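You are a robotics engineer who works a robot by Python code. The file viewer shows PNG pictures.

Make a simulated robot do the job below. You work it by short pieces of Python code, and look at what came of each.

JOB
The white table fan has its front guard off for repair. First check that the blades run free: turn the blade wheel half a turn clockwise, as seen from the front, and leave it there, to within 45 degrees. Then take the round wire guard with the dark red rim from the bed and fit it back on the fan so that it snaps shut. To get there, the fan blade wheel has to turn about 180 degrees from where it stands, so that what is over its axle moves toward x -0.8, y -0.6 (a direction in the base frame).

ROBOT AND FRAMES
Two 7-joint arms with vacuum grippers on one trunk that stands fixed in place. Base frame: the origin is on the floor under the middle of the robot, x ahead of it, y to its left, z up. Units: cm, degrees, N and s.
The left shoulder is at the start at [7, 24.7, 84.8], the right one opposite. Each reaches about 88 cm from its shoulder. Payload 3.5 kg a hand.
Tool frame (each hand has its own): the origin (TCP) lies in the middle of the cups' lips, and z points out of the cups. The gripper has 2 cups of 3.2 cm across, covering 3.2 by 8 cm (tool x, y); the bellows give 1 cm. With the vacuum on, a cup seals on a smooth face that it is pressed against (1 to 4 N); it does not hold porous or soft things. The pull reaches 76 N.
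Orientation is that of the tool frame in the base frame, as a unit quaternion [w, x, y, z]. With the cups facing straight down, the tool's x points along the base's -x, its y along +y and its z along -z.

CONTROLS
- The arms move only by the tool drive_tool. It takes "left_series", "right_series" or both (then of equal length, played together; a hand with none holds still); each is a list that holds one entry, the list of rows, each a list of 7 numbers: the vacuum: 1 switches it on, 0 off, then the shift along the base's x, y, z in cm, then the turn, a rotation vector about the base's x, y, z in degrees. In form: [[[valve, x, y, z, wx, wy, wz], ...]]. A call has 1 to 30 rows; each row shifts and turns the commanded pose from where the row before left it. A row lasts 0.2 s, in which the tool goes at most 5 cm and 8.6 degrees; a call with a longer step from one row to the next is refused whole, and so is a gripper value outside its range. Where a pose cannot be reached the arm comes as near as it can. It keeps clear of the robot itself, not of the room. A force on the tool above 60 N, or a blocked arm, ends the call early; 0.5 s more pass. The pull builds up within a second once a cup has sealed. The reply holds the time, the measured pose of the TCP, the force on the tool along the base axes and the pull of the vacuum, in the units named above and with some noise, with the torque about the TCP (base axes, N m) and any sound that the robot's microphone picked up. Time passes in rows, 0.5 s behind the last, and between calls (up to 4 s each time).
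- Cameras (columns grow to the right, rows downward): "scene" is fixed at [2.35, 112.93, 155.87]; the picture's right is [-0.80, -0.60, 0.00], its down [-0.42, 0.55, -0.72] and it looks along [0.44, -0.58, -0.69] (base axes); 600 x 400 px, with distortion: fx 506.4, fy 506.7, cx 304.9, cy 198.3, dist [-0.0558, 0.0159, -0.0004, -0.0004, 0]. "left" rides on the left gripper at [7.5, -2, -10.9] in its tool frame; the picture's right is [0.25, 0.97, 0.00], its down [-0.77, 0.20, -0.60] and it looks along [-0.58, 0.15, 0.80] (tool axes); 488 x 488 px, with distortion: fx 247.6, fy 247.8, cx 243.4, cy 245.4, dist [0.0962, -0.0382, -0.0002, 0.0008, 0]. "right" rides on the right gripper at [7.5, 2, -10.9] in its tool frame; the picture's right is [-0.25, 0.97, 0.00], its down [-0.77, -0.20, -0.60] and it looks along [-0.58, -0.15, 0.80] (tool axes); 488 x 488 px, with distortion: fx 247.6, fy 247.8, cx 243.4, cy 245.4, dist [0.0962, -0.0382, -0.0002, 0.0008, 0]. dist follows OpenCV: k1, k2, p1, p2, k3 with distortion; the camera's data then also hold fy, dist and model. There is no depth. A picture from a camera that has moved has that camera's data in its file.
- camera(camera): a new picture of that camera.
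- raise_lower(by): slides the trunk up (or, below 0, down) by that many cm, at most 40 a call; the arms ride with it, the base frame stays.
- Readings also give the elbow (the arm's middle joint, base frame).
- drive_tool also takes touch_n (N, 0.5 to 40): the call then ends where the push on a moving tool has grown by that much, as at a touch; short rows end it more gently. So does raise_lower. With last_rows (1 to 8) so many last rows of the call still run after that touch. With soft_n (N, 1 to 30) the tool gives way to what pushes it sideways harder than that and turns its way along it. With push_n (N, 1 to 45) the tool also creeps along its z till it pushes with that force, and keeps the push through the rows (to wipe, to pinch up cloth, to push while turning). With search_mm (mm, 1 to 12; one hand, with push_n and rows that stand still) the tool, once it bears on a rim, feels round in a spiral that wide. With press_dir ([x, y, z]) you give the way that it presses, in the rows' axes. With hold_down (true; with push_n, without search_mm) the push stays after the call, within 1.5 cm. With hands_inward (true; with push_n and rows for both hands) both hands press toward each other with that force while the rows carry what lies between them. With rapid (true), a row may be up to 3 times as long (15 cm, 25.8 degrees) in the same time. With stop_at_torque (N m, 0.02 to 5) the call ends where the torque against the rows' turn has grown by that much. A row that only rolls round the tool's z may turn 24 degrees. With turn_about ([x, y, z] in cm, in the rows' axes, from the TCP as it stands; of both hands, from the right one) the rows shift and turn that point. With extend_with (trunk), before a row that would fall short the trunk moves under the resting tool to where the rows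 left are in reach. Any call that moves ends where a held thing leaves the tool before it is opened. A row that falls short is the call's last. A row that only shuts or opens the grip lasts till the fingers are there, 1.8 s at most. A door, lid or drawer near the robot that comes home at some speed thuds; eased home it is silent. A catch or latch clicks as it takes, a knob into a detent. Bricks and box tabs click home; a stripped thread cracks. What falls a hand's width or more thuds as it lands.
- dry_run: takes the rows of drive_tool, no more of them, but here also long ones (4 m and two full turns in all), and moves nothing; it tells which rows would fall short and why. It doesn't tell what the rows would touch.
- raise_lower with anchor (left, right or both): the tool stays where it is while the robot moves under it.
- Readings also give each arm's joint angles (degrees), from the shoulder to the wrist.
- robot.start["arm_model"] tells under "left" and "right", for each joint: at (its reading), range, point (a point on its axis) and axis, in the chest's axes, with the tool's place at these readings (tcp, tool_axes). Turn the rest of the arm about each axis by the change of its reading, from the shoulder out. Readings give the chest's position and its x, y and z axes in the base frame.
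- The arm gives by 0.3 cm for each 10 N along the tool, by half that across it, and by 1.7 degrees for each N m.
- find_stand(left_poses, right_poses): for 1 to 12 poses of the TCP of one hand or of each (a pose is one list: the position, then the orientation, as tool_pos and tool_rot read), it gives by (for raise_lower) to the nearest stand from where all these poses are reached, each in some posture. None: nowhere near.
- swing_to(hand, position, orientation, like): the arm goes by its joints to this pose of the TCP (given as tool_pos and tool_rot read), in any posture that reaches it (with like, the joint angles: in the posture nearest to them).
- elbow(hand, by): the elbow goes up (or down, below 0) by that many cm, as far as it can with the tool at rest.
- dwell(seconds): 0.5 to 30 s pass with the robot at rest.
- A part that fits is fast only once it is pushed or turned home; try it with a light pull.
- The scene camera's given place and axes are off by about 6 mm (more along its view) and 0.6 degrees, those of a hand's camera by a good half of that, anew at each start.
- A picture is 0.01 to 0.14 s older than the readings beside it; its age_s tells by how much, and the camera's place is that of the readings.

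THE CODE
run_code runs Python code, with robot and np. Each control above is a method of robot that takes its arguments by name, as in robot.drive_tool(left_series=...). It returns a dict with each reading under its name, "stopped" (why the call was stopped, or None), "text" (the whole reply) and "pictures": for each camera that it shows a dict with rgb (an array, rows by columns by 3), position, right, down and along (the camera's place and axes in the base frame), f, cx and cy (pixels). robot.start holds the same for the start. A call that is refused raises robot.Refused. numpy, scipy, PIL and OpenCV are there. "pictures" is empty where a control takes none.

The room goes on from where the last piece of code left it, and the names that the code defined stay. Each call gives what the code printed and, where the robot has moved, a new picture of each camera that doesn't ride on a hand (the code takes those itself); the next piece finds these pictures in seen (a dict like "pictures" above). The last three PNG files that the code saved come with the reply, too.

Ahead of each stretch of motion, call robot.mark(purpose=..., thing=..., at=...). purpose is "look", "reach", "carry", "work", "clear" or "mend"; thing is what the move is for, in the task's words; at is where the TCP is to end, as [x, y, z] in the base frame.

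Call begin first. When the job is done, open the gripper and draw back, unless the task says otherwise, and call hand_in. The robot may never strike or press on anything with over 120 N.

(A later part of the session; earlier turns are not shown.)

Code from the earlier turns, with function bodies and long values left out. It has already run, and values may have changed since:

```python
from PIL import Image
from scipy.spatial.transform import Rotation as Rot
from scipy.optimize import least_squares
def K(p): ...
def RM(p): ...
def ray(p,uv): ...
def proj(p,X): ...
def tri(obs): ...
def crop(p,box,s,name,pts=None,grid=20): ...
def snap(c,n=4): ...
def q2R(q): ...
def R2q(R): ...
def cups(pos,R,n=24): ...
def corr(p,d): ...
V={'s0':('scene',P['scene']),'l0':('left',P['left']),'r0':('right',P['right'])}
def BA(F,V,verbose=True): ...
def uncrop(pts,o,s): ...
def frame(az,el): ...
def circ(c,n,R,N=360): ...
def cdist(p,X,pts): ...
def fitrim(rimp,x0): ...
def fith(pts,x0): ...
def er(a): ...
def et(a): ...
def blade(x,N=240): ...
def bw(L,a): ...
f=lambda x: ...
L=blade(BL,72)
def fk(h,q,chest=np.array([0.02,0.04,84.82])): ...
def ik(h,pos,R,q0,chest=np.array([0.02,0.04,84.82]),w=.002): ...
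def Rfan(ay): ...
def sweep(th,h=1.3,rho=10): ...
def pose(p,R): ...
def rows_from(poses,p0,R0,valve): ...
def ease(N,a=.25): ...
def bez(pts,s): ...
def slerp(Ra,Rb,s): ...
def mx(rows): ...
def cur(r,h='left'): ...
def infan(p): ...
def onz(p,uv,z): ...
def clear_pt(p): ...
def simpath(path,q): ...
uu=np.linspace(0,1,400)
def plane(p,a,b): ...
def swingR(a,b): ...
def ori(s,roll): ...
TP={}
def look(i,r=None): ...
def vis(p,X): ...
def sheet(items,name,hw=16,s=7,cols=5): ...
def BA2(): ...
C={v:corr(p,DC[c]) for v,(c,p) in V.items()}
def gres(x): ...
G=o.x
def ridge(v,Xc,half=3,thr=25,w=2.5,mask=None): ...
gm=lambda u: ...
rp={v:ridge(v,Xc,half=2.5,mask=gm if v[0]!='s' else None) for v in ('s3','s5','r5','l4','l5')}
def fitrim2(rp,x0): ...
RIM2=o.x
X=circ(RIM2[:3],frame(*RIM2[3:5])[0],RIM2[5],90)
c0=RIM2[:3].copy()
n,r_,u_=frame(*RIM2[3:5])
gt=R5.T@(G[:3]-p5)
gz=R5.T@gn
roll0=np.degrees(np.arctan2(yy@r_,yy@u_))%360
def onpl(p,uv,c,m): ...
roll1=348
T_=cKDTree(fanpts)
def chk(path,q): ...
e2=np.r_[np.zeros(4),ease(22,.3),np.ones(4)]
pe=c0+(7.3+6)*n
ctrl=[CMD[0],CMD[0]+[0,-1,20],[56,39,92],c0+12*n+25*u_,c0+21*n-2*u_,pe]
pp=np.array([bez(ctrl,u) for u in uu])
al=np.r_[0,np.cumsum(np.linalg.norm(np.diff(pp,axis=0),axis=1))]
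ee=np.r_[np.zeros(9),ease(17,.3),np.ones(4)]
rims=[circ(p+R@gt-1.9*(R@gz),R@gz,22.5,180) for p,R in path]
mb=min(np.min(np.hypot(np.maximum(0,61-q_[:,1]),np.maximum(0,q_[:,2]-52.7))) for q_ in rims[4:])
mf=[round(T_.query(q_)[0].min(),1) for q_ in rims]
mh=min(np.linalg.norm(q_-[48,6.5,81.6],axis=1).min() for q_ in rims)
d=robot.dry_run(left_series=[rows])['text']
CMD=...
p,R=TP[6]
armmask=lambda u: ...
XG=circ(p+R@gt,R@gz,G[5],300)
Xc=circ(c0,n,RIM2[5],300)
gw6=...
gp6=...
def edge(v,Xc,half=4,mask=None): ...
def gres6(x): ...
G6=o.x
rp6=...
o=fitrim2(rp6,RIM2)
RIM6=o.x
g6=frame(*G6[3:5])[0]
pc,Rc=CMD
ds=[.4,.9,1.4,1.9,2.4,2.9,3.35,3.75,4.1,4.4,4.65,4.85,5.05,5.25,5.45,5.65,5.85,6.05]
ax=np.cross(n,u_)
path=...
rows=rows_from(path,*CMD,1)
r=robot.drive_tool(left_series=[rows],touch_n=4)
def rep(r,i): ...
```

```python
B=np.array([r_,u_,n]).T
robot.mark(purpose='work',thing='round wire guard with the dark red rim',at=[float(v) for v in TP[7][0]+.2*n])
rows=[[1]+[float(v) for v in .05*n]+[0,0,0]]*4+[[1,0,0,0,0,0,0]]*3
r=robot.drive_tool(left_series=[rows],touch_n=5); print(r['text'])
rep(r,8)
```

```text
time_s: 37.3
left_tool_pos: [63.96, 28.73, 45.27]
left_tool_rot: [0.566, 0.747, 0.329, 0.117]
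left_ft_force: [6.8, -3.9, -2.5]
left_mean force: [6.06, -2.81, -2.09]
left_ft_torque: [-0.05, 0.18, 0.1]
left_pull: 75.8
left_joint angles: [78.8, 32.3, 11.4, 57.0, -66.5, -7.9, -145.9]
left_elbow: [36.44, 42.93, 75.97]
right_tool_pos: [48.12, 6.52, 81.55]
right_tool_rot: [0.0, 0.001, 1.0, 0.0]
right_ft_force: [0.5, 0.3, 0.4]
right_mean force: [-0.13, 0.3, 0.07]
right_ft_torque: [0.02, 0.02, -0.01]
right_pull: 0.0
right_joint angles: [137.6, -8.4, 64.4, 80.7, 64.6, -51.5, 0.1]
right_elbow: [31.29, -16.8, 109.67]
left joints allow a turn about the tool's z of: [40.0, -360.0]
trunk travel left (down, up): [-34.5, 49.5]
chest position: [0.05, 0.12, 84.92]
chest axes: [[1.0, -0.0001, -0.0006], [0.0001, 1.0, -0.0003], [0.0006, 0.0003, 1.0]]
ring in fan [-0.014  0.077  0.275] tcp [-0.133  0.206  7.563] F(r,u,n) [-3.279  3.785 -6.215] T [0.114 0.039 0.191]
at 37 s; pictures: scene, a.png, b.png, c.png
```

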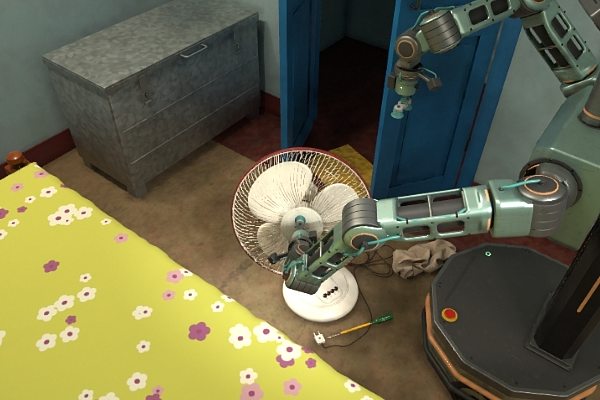

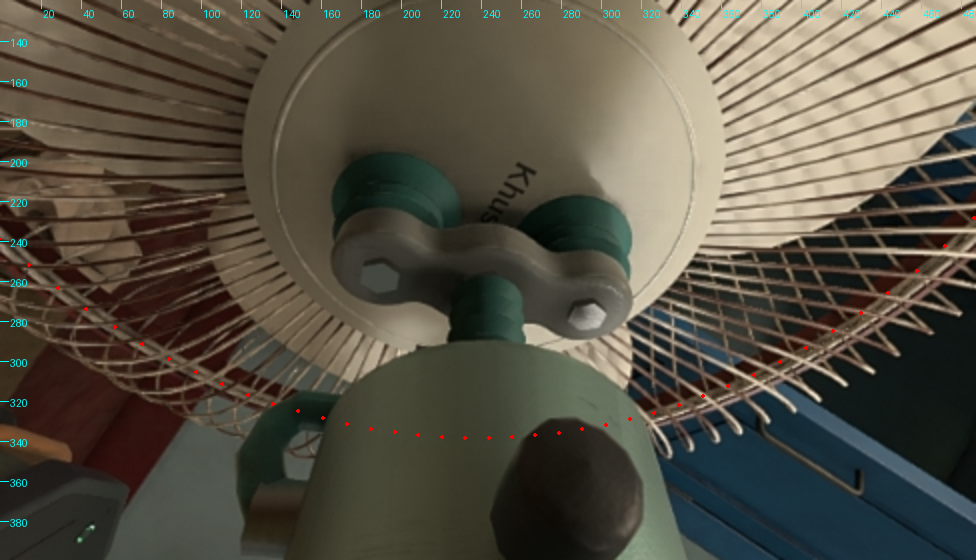

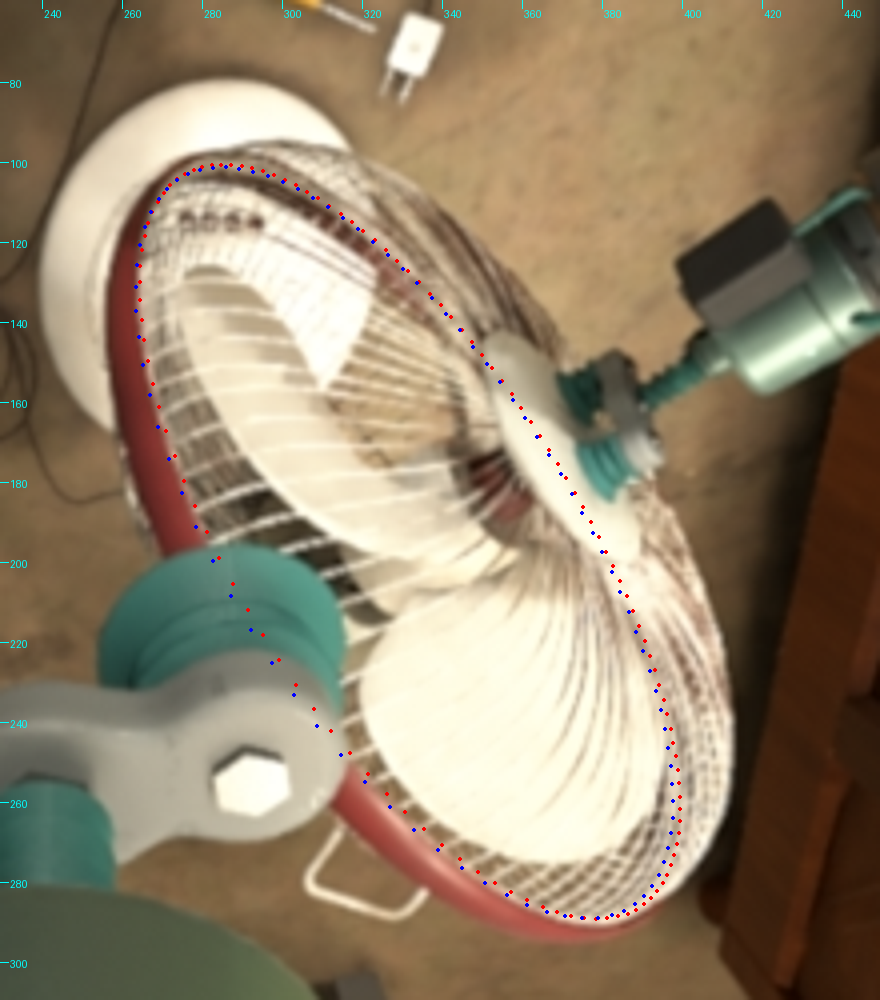

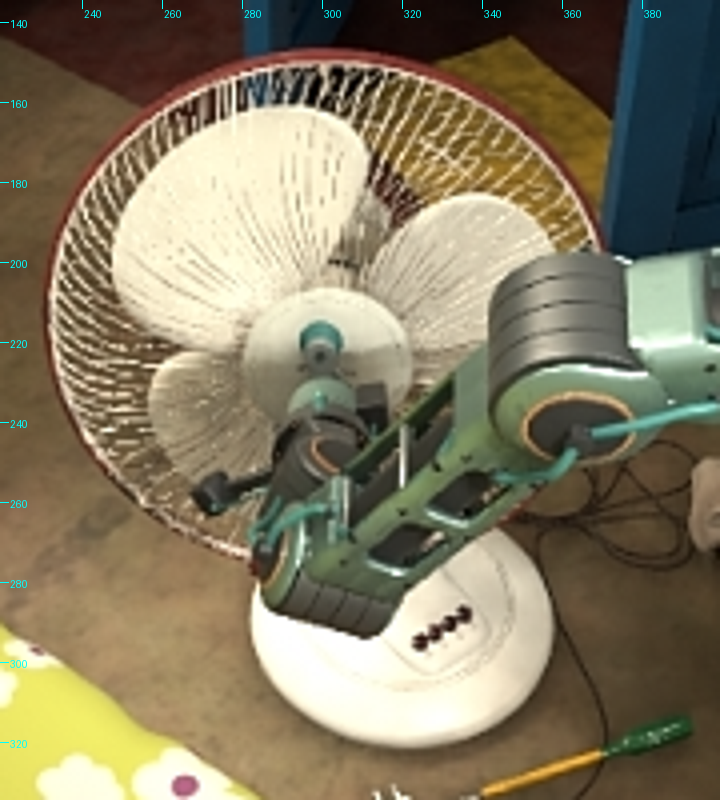

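```python
p8,R8=TP[8]; pe=c0+24*n+15*u_
ctrl=[p8,p8+9*n,pe]
path=[(p8,R8)]*4+[(bez(ctrl,s),R8) for s in ease(12,.4)]
rows=rows_from(path,p8,R8,0); print(mx(rows))
q=np.array(r['left_joint angles']); dws=[]
for p,R in path[3:]:
    q,e=ik('left',p,R,q,w=.006); J=fk('left',q)[2]; dws.append(min(np.hypot(max(0,61-c[1]),max(0,c[2]-53))-rad for c,rad in [(J[5],5.5),(J[4],6)]))
print(np.array(dws))
d=robot.dry_run(left_series=[rows])['text'];print(d)
if 'every row' in d and min(dws)>2:
    robot.mark(purpose='clear',thing='round wire guard with the dark red rim',at=[float(v) for v in pe])
    r=robot.drive_tool(left_series=[rows]); print(r['stopped'],r['text'])
    look(9,r)
    XG=circ(c0+.3*n,n,21.65,120)
    crop(C['l9'],(0,0,488,488),2,'a.png',pts=[vis(C['l9'],XG)])
    crop(C['r9'],(230,60,450,310),4,'b.png',pts=[vis(C['r9'],XG)]+[proj(C['r9'],bw(L,a+178)) for a in (150,270)])
    crop(C['s9'],(220,135,400,335),4,'c.png',pts=[vis(C['s9'],XG)]+[proj(C['s9'],bw(L,a+178)) for a in (30,150,270)])
```

```text
(16, np.float64(2.99), np.float64(0.0))
[ 6.274  6.032  5.363  4.463  3.666  3.395  3.928  5.308  7.42   9.882
 12.157 13.752 14.325]
every row is in reach
None time_s: 41.4
left_tool_pos: [57.57, 37.42, 64.75]
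left_tool_rot: [0.563, 0.748, 0.331, 0.117]
left_ft_force: [0.3, 0.8, 0.6]
left_ft_torque: [0.02, 0.0, -0.01]
left_pull: 0.1
left_joint angles: [120.6, 41.9, -16.4, 90.2, -69.7, -16.8, -150.0]
left_elbow: [30.83, 49.16, 95.6]
right_tool_pos: [48.08, 6.52, 81.57]
right_tool_rot: [0.0, 0.001, 1.0, 0.0]
right_ft_force: [0.4, 0.1, 0.0]
right_ft_torque: [0.0, -0.02, 0.0]
right_pull: 0.1
right_joint angles: [137.6, -8.4, 64.4, 80.7, 64.6, -51.6, 0.1]
right_elbow: [31.79, -16.67, 109.76]
left joints allow a turn about the tool's z of: [20.0, -350.0]
trunk travel left (down, up): [-34.5, 49.5]
chest position: [0.01, 0.11, 84.87]
chest axes: [[1.0, 0.0, -0.0001], [0.0, 1.0, -0.0003], [0.0001, 0.0003, 1.0]]
at 41 s; pictures: scene, a.png, b.png, c.png
```

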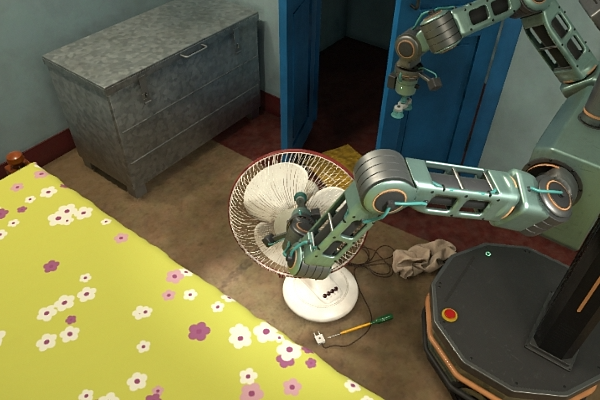

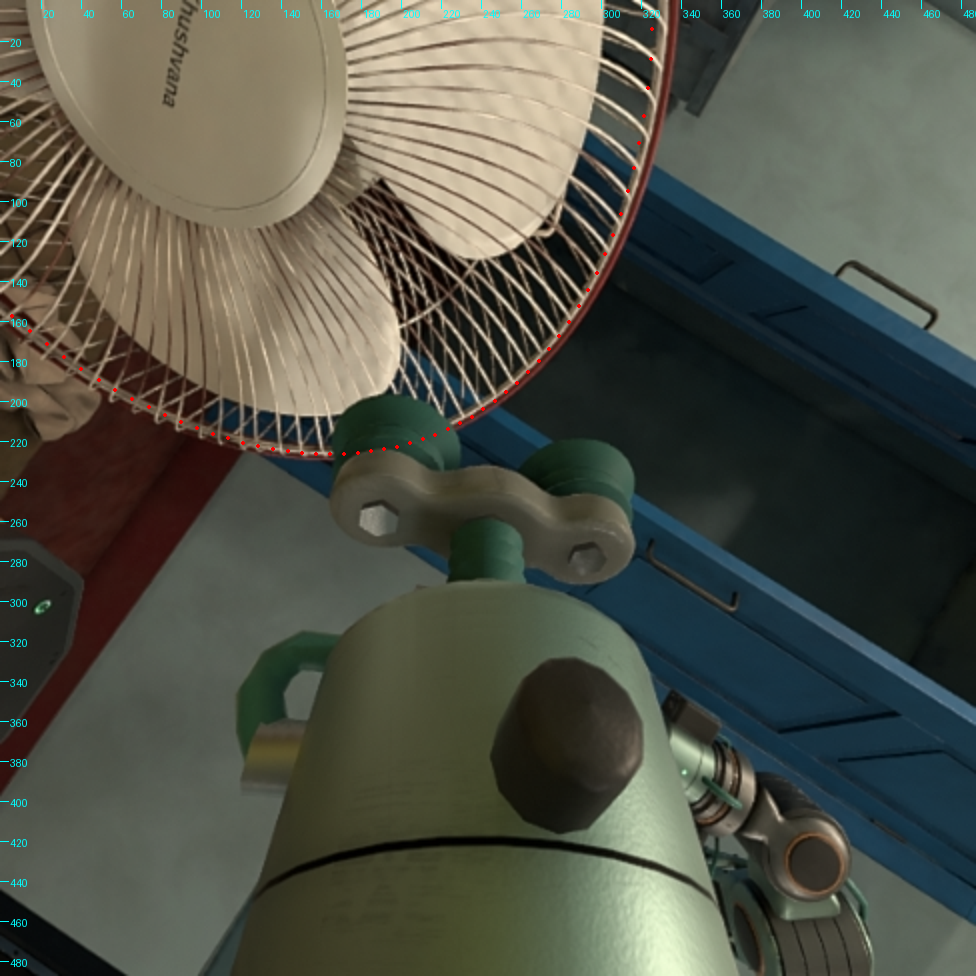

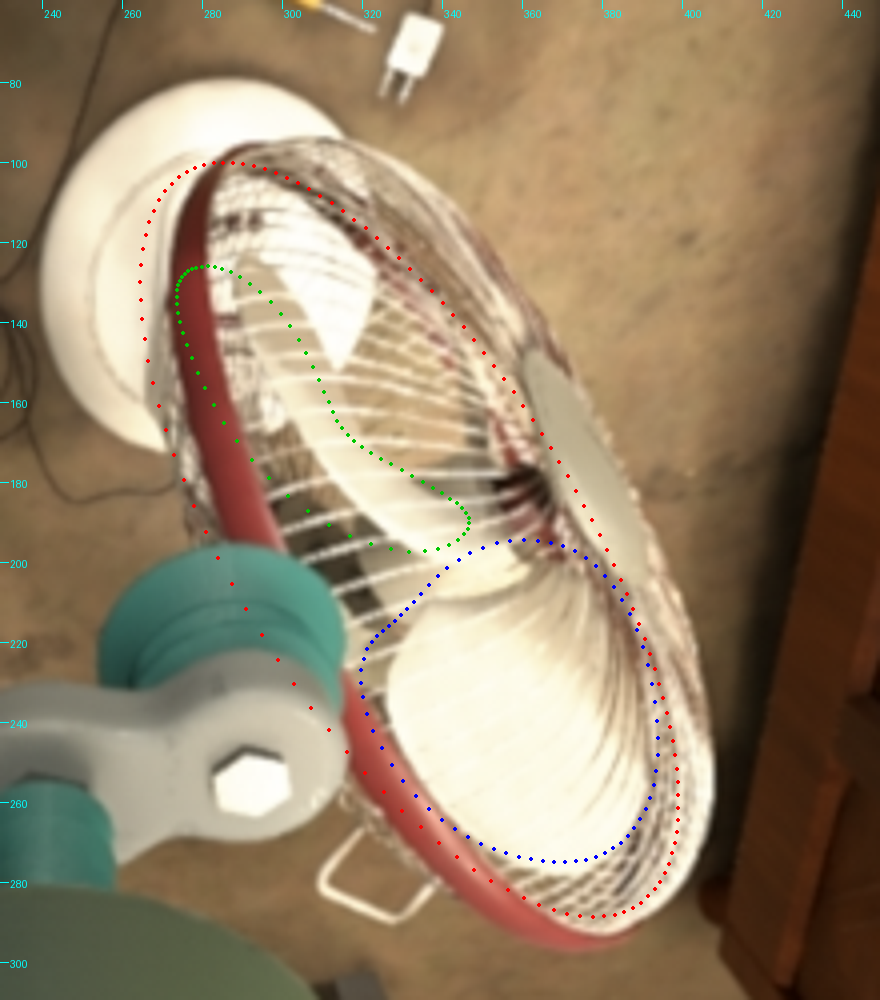

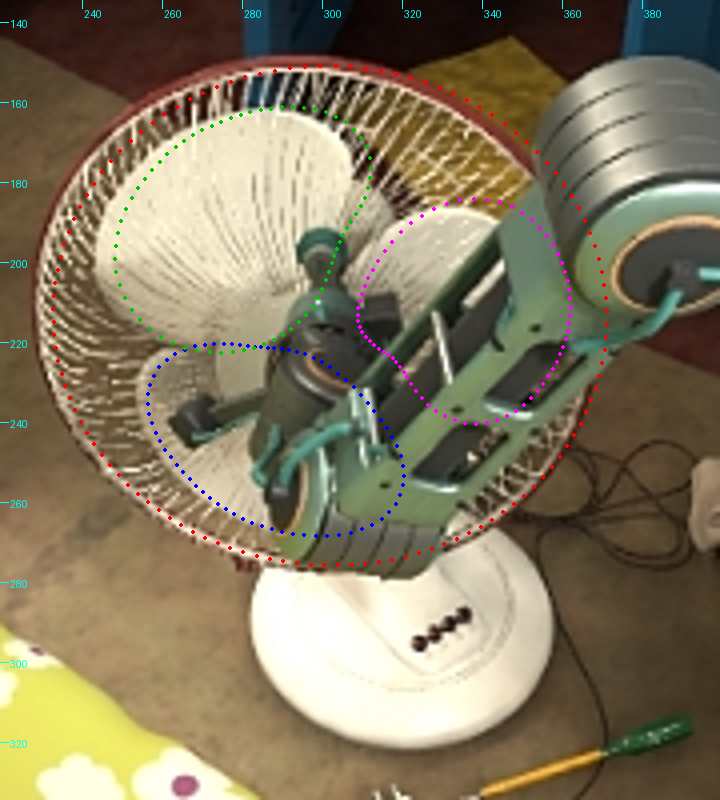

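```python
def fithead(i,x0):
    k=str(i); x=np.array(x0,float)
    for half in (4,2.5,1.5):
        Xc=circ(x[:3],frame(*x[3:5])[0],21.64,300)
        pts={'s'+k:ridge('s'+k,Xc,half=half,w=2,mask=lambda u:u[0]>350 or (u[0]>285 and u[1]>200)),'l'+k:ridge('l'+k,Xc,half=half,thr=15,mask=lambda u:163<u[0]<232),'r'+k:ridge('r'+k,Xc,half=half,thr=15,mask=gm)}
        f=lambda y:np.concatenate([cdist(C[v],circ(y[:3],frame(y[3],y[4])[0],21.64,720),pts[v]) for v in pts])
        o=least_squares(f,x,loss='cauchy',f_scale=.5); x=o.x
    return x,np.median(abs(o.fun)),pts
man={'r9':uncrop([(210,260),(222,370),(250,470),(283,540),(360,680),(420,785),(490,868),(560,918),(610,925),(225,175)],(230,60),4),
's9':uncrop([(42,300),(60,220),(110,147),(190,92),(300,68),(400,82),(480,125),(65,410),(130,490),(220,545)],(220,135),4),
'l9':uncrop([(665,20),(645,140),(600,275),(520,380),(300,453),(180,420),(60,355)],(0,0),2)}
o=least_squares(lambda y:np.concatenate([cdist(C[v],circ(y[:3],frame(y[3],y[4])[0],21.64,720),man[v]) for v in man]),RIM2[:5],loss='soft_l1');print(o.x,np.std(o.fun))
H9,e,pts=fithead(9,o.x);print(H9,e)
r=robot.dwell(seconds=3); print(r['time_s'],r['text'][-200:]); look(10,r)
H10,e,pts=fithead(10,H9);print(H10,e)
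XG=circ(H9[:3],frame(*H9[3:5])[0],21.65,120)
crop(C['l10'],(0,0,488,300),2,'a.png',pts=[vis(C['l10'],XG)])
crop(C['r10'],(230,60,450,310),4,'b.png',pts=[vis(C['r10'],XG)])
crop(C['s10'],(220,135,400,335),4,'c.png',pts=[vis(C['s10'],XG)])
```

```text
[ 68.956  24.047  42.571 119.524  17.683] 0.899736776239474
[ 69.022  24.017  42.467 119.441  17.549] 0.21903179137747075
44.4  0.1]
right_elbow: [31.79, -16.67, 109.76]
trunk travel left (down, up): [-34.5, 49.5]
chest position: [0.01, 0.11, 84.87]
chest axes: [[1.0, 0.0, -0.0002], [0.0, 1.0, -0.0002], [0.0002, 0.0002, 1.0]]
[ 69.024  24.013  42.452 119.388  17.604] 0.1954138601358934
at 44 s; pictures: scene, a.png, b.png, c.png
```

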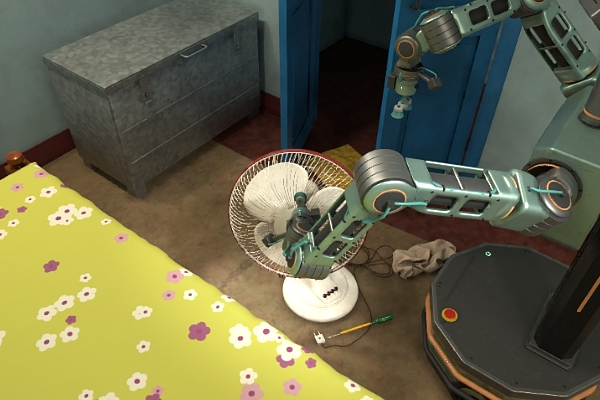

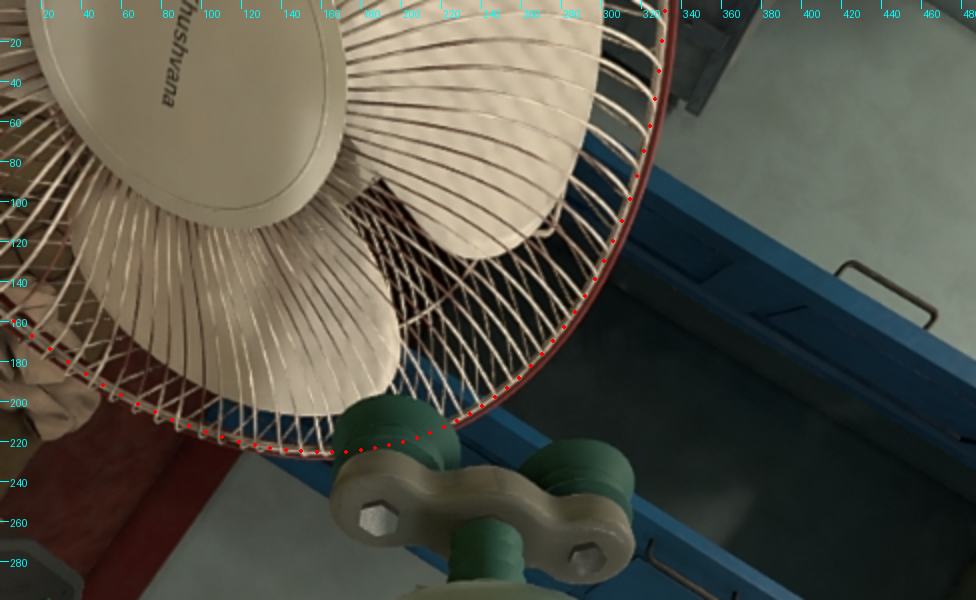

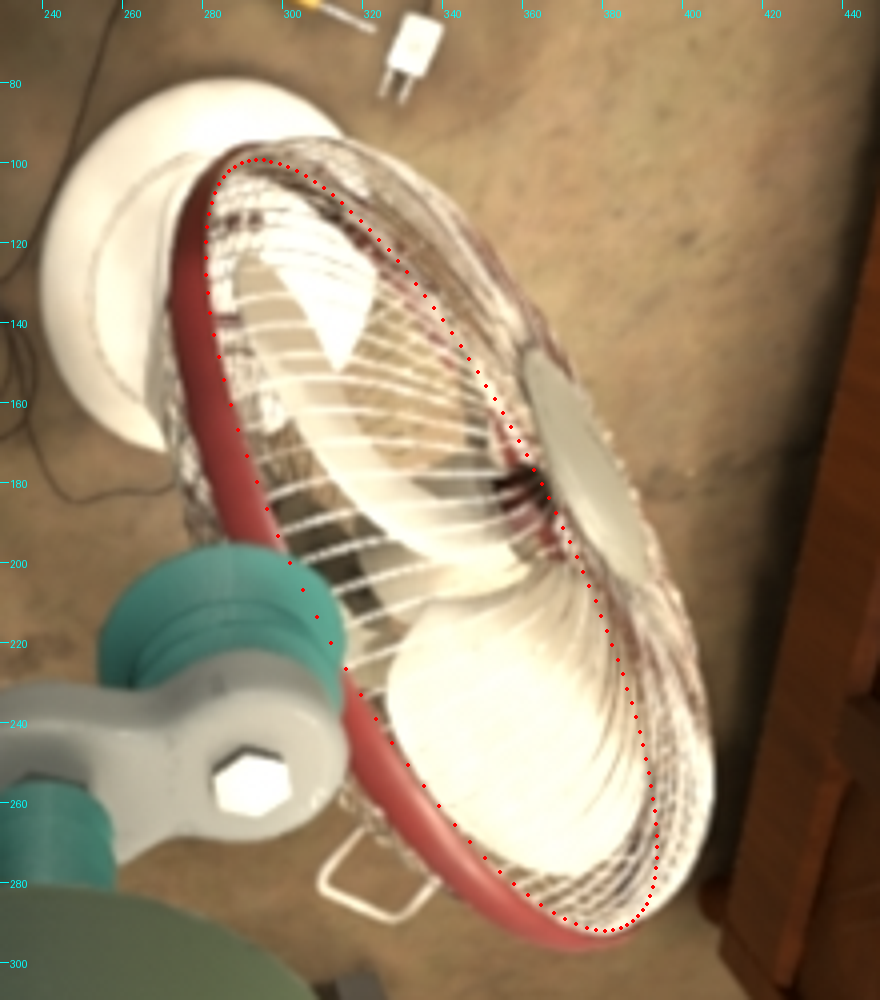

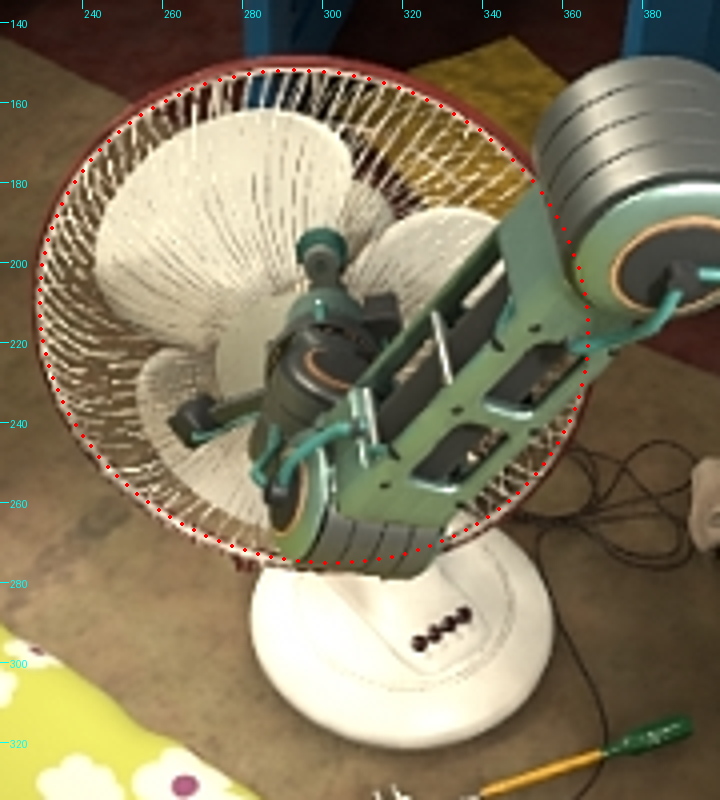

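```python
nn,rr,uu_=frame(*H10[3:5]); cc=H10[:3]-.3*nn
def bw2(L,a):
    a=np.radians(a); e1=np.cos(a)*uu_+np.sin(a)*rr; e2=-np.sin(a)*uu_+np.cos(a)*rr; return cc+L@np.array([e1,e2,nn])
crop(C['s10'],(220,135,400,335),4,'a.png',pts=[proj(C['s10'],bw2(L,a+178)) for a in (30,150,270)])
ims=[]
for k in ('s0','s3','s6','s8','s10'):
    crop(C[k],(255,255,305,300),6,'t.png',grid=10); ims.append(Image.open('t.png').copy())
out=Image.new('RGB',(300*5,270))
for i,im in enumerate(ims): out.paste(im,(300*i,0))
out.save('b.png')
a=Image.fromarray(V['r0'][1]['rgb']);b=Image.fromarray(V['r10'][1]['rgb']);out=Image.new('RGB',(976,488));out.paste(a,(0,0));out.paste(b,(488,0));out.resize((1464,732),Image.LANCZOS).save('c.png')
import os; os.remove('t.png')
```

```text
at 44 s; pictures: a.png, b.png, c.png
```

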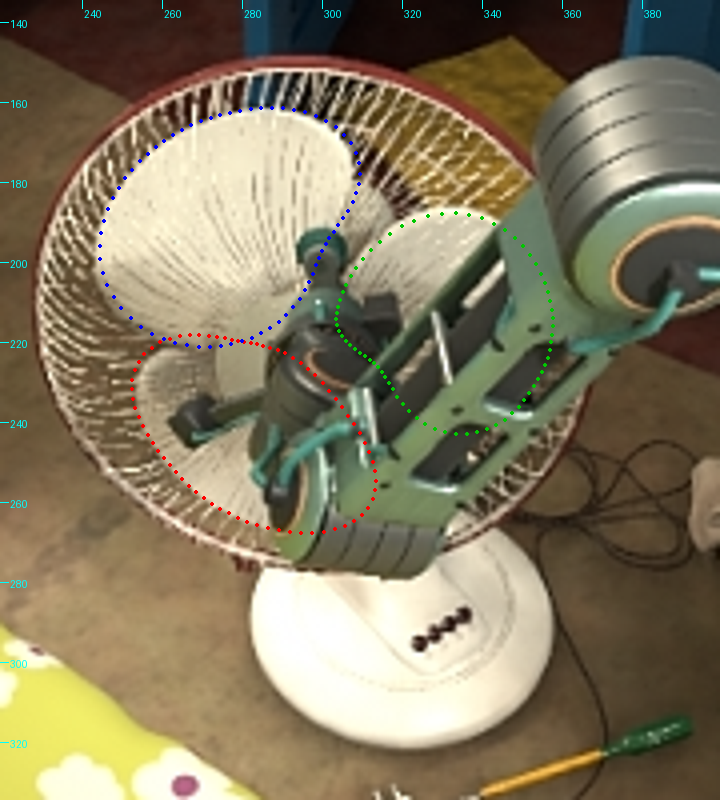

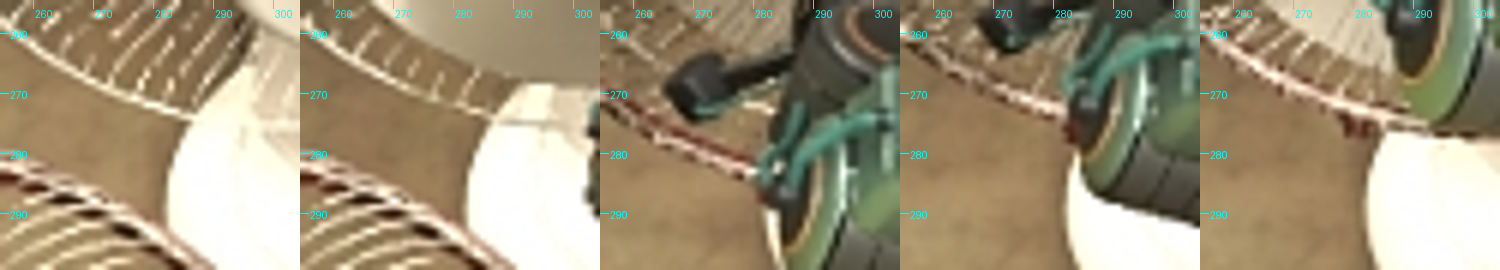

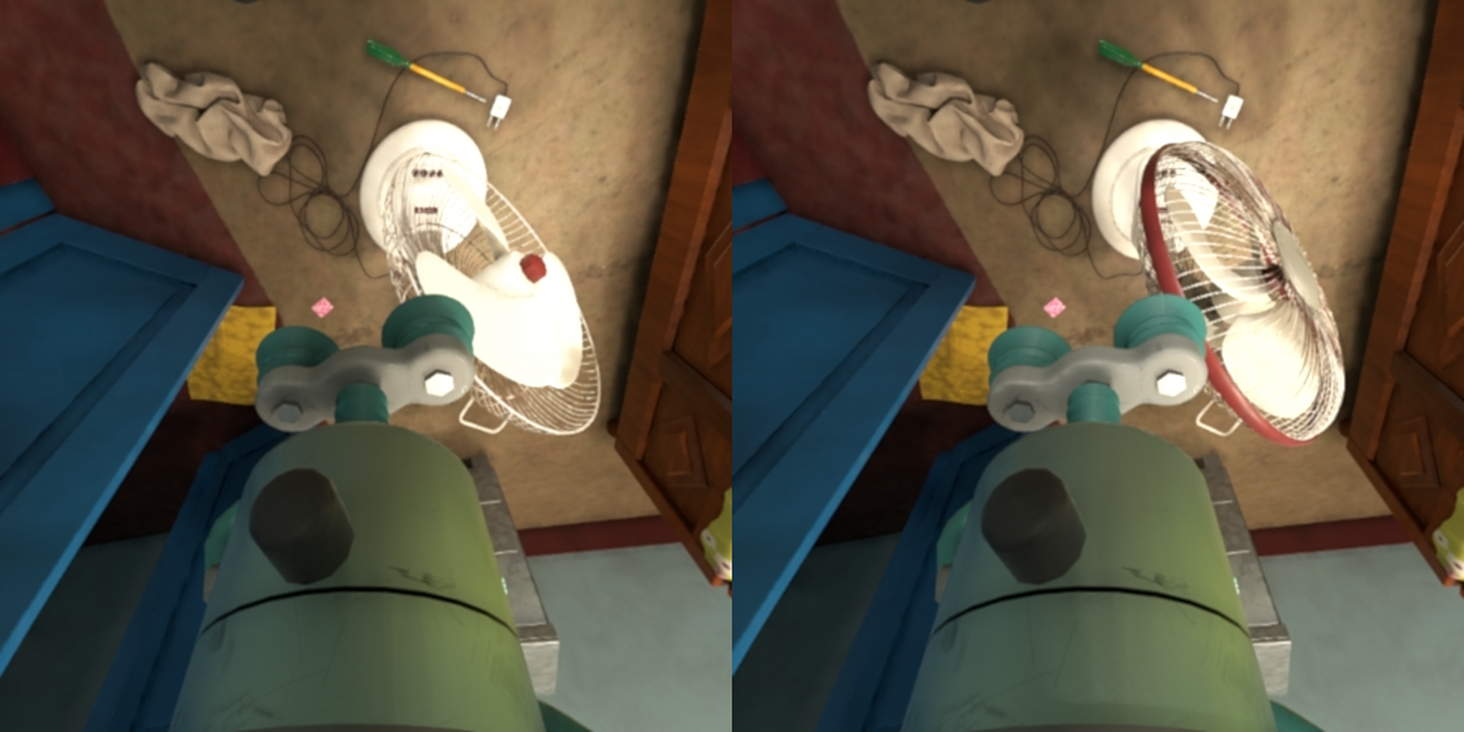

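Request:
hand_in()

```text
Handed in.
```

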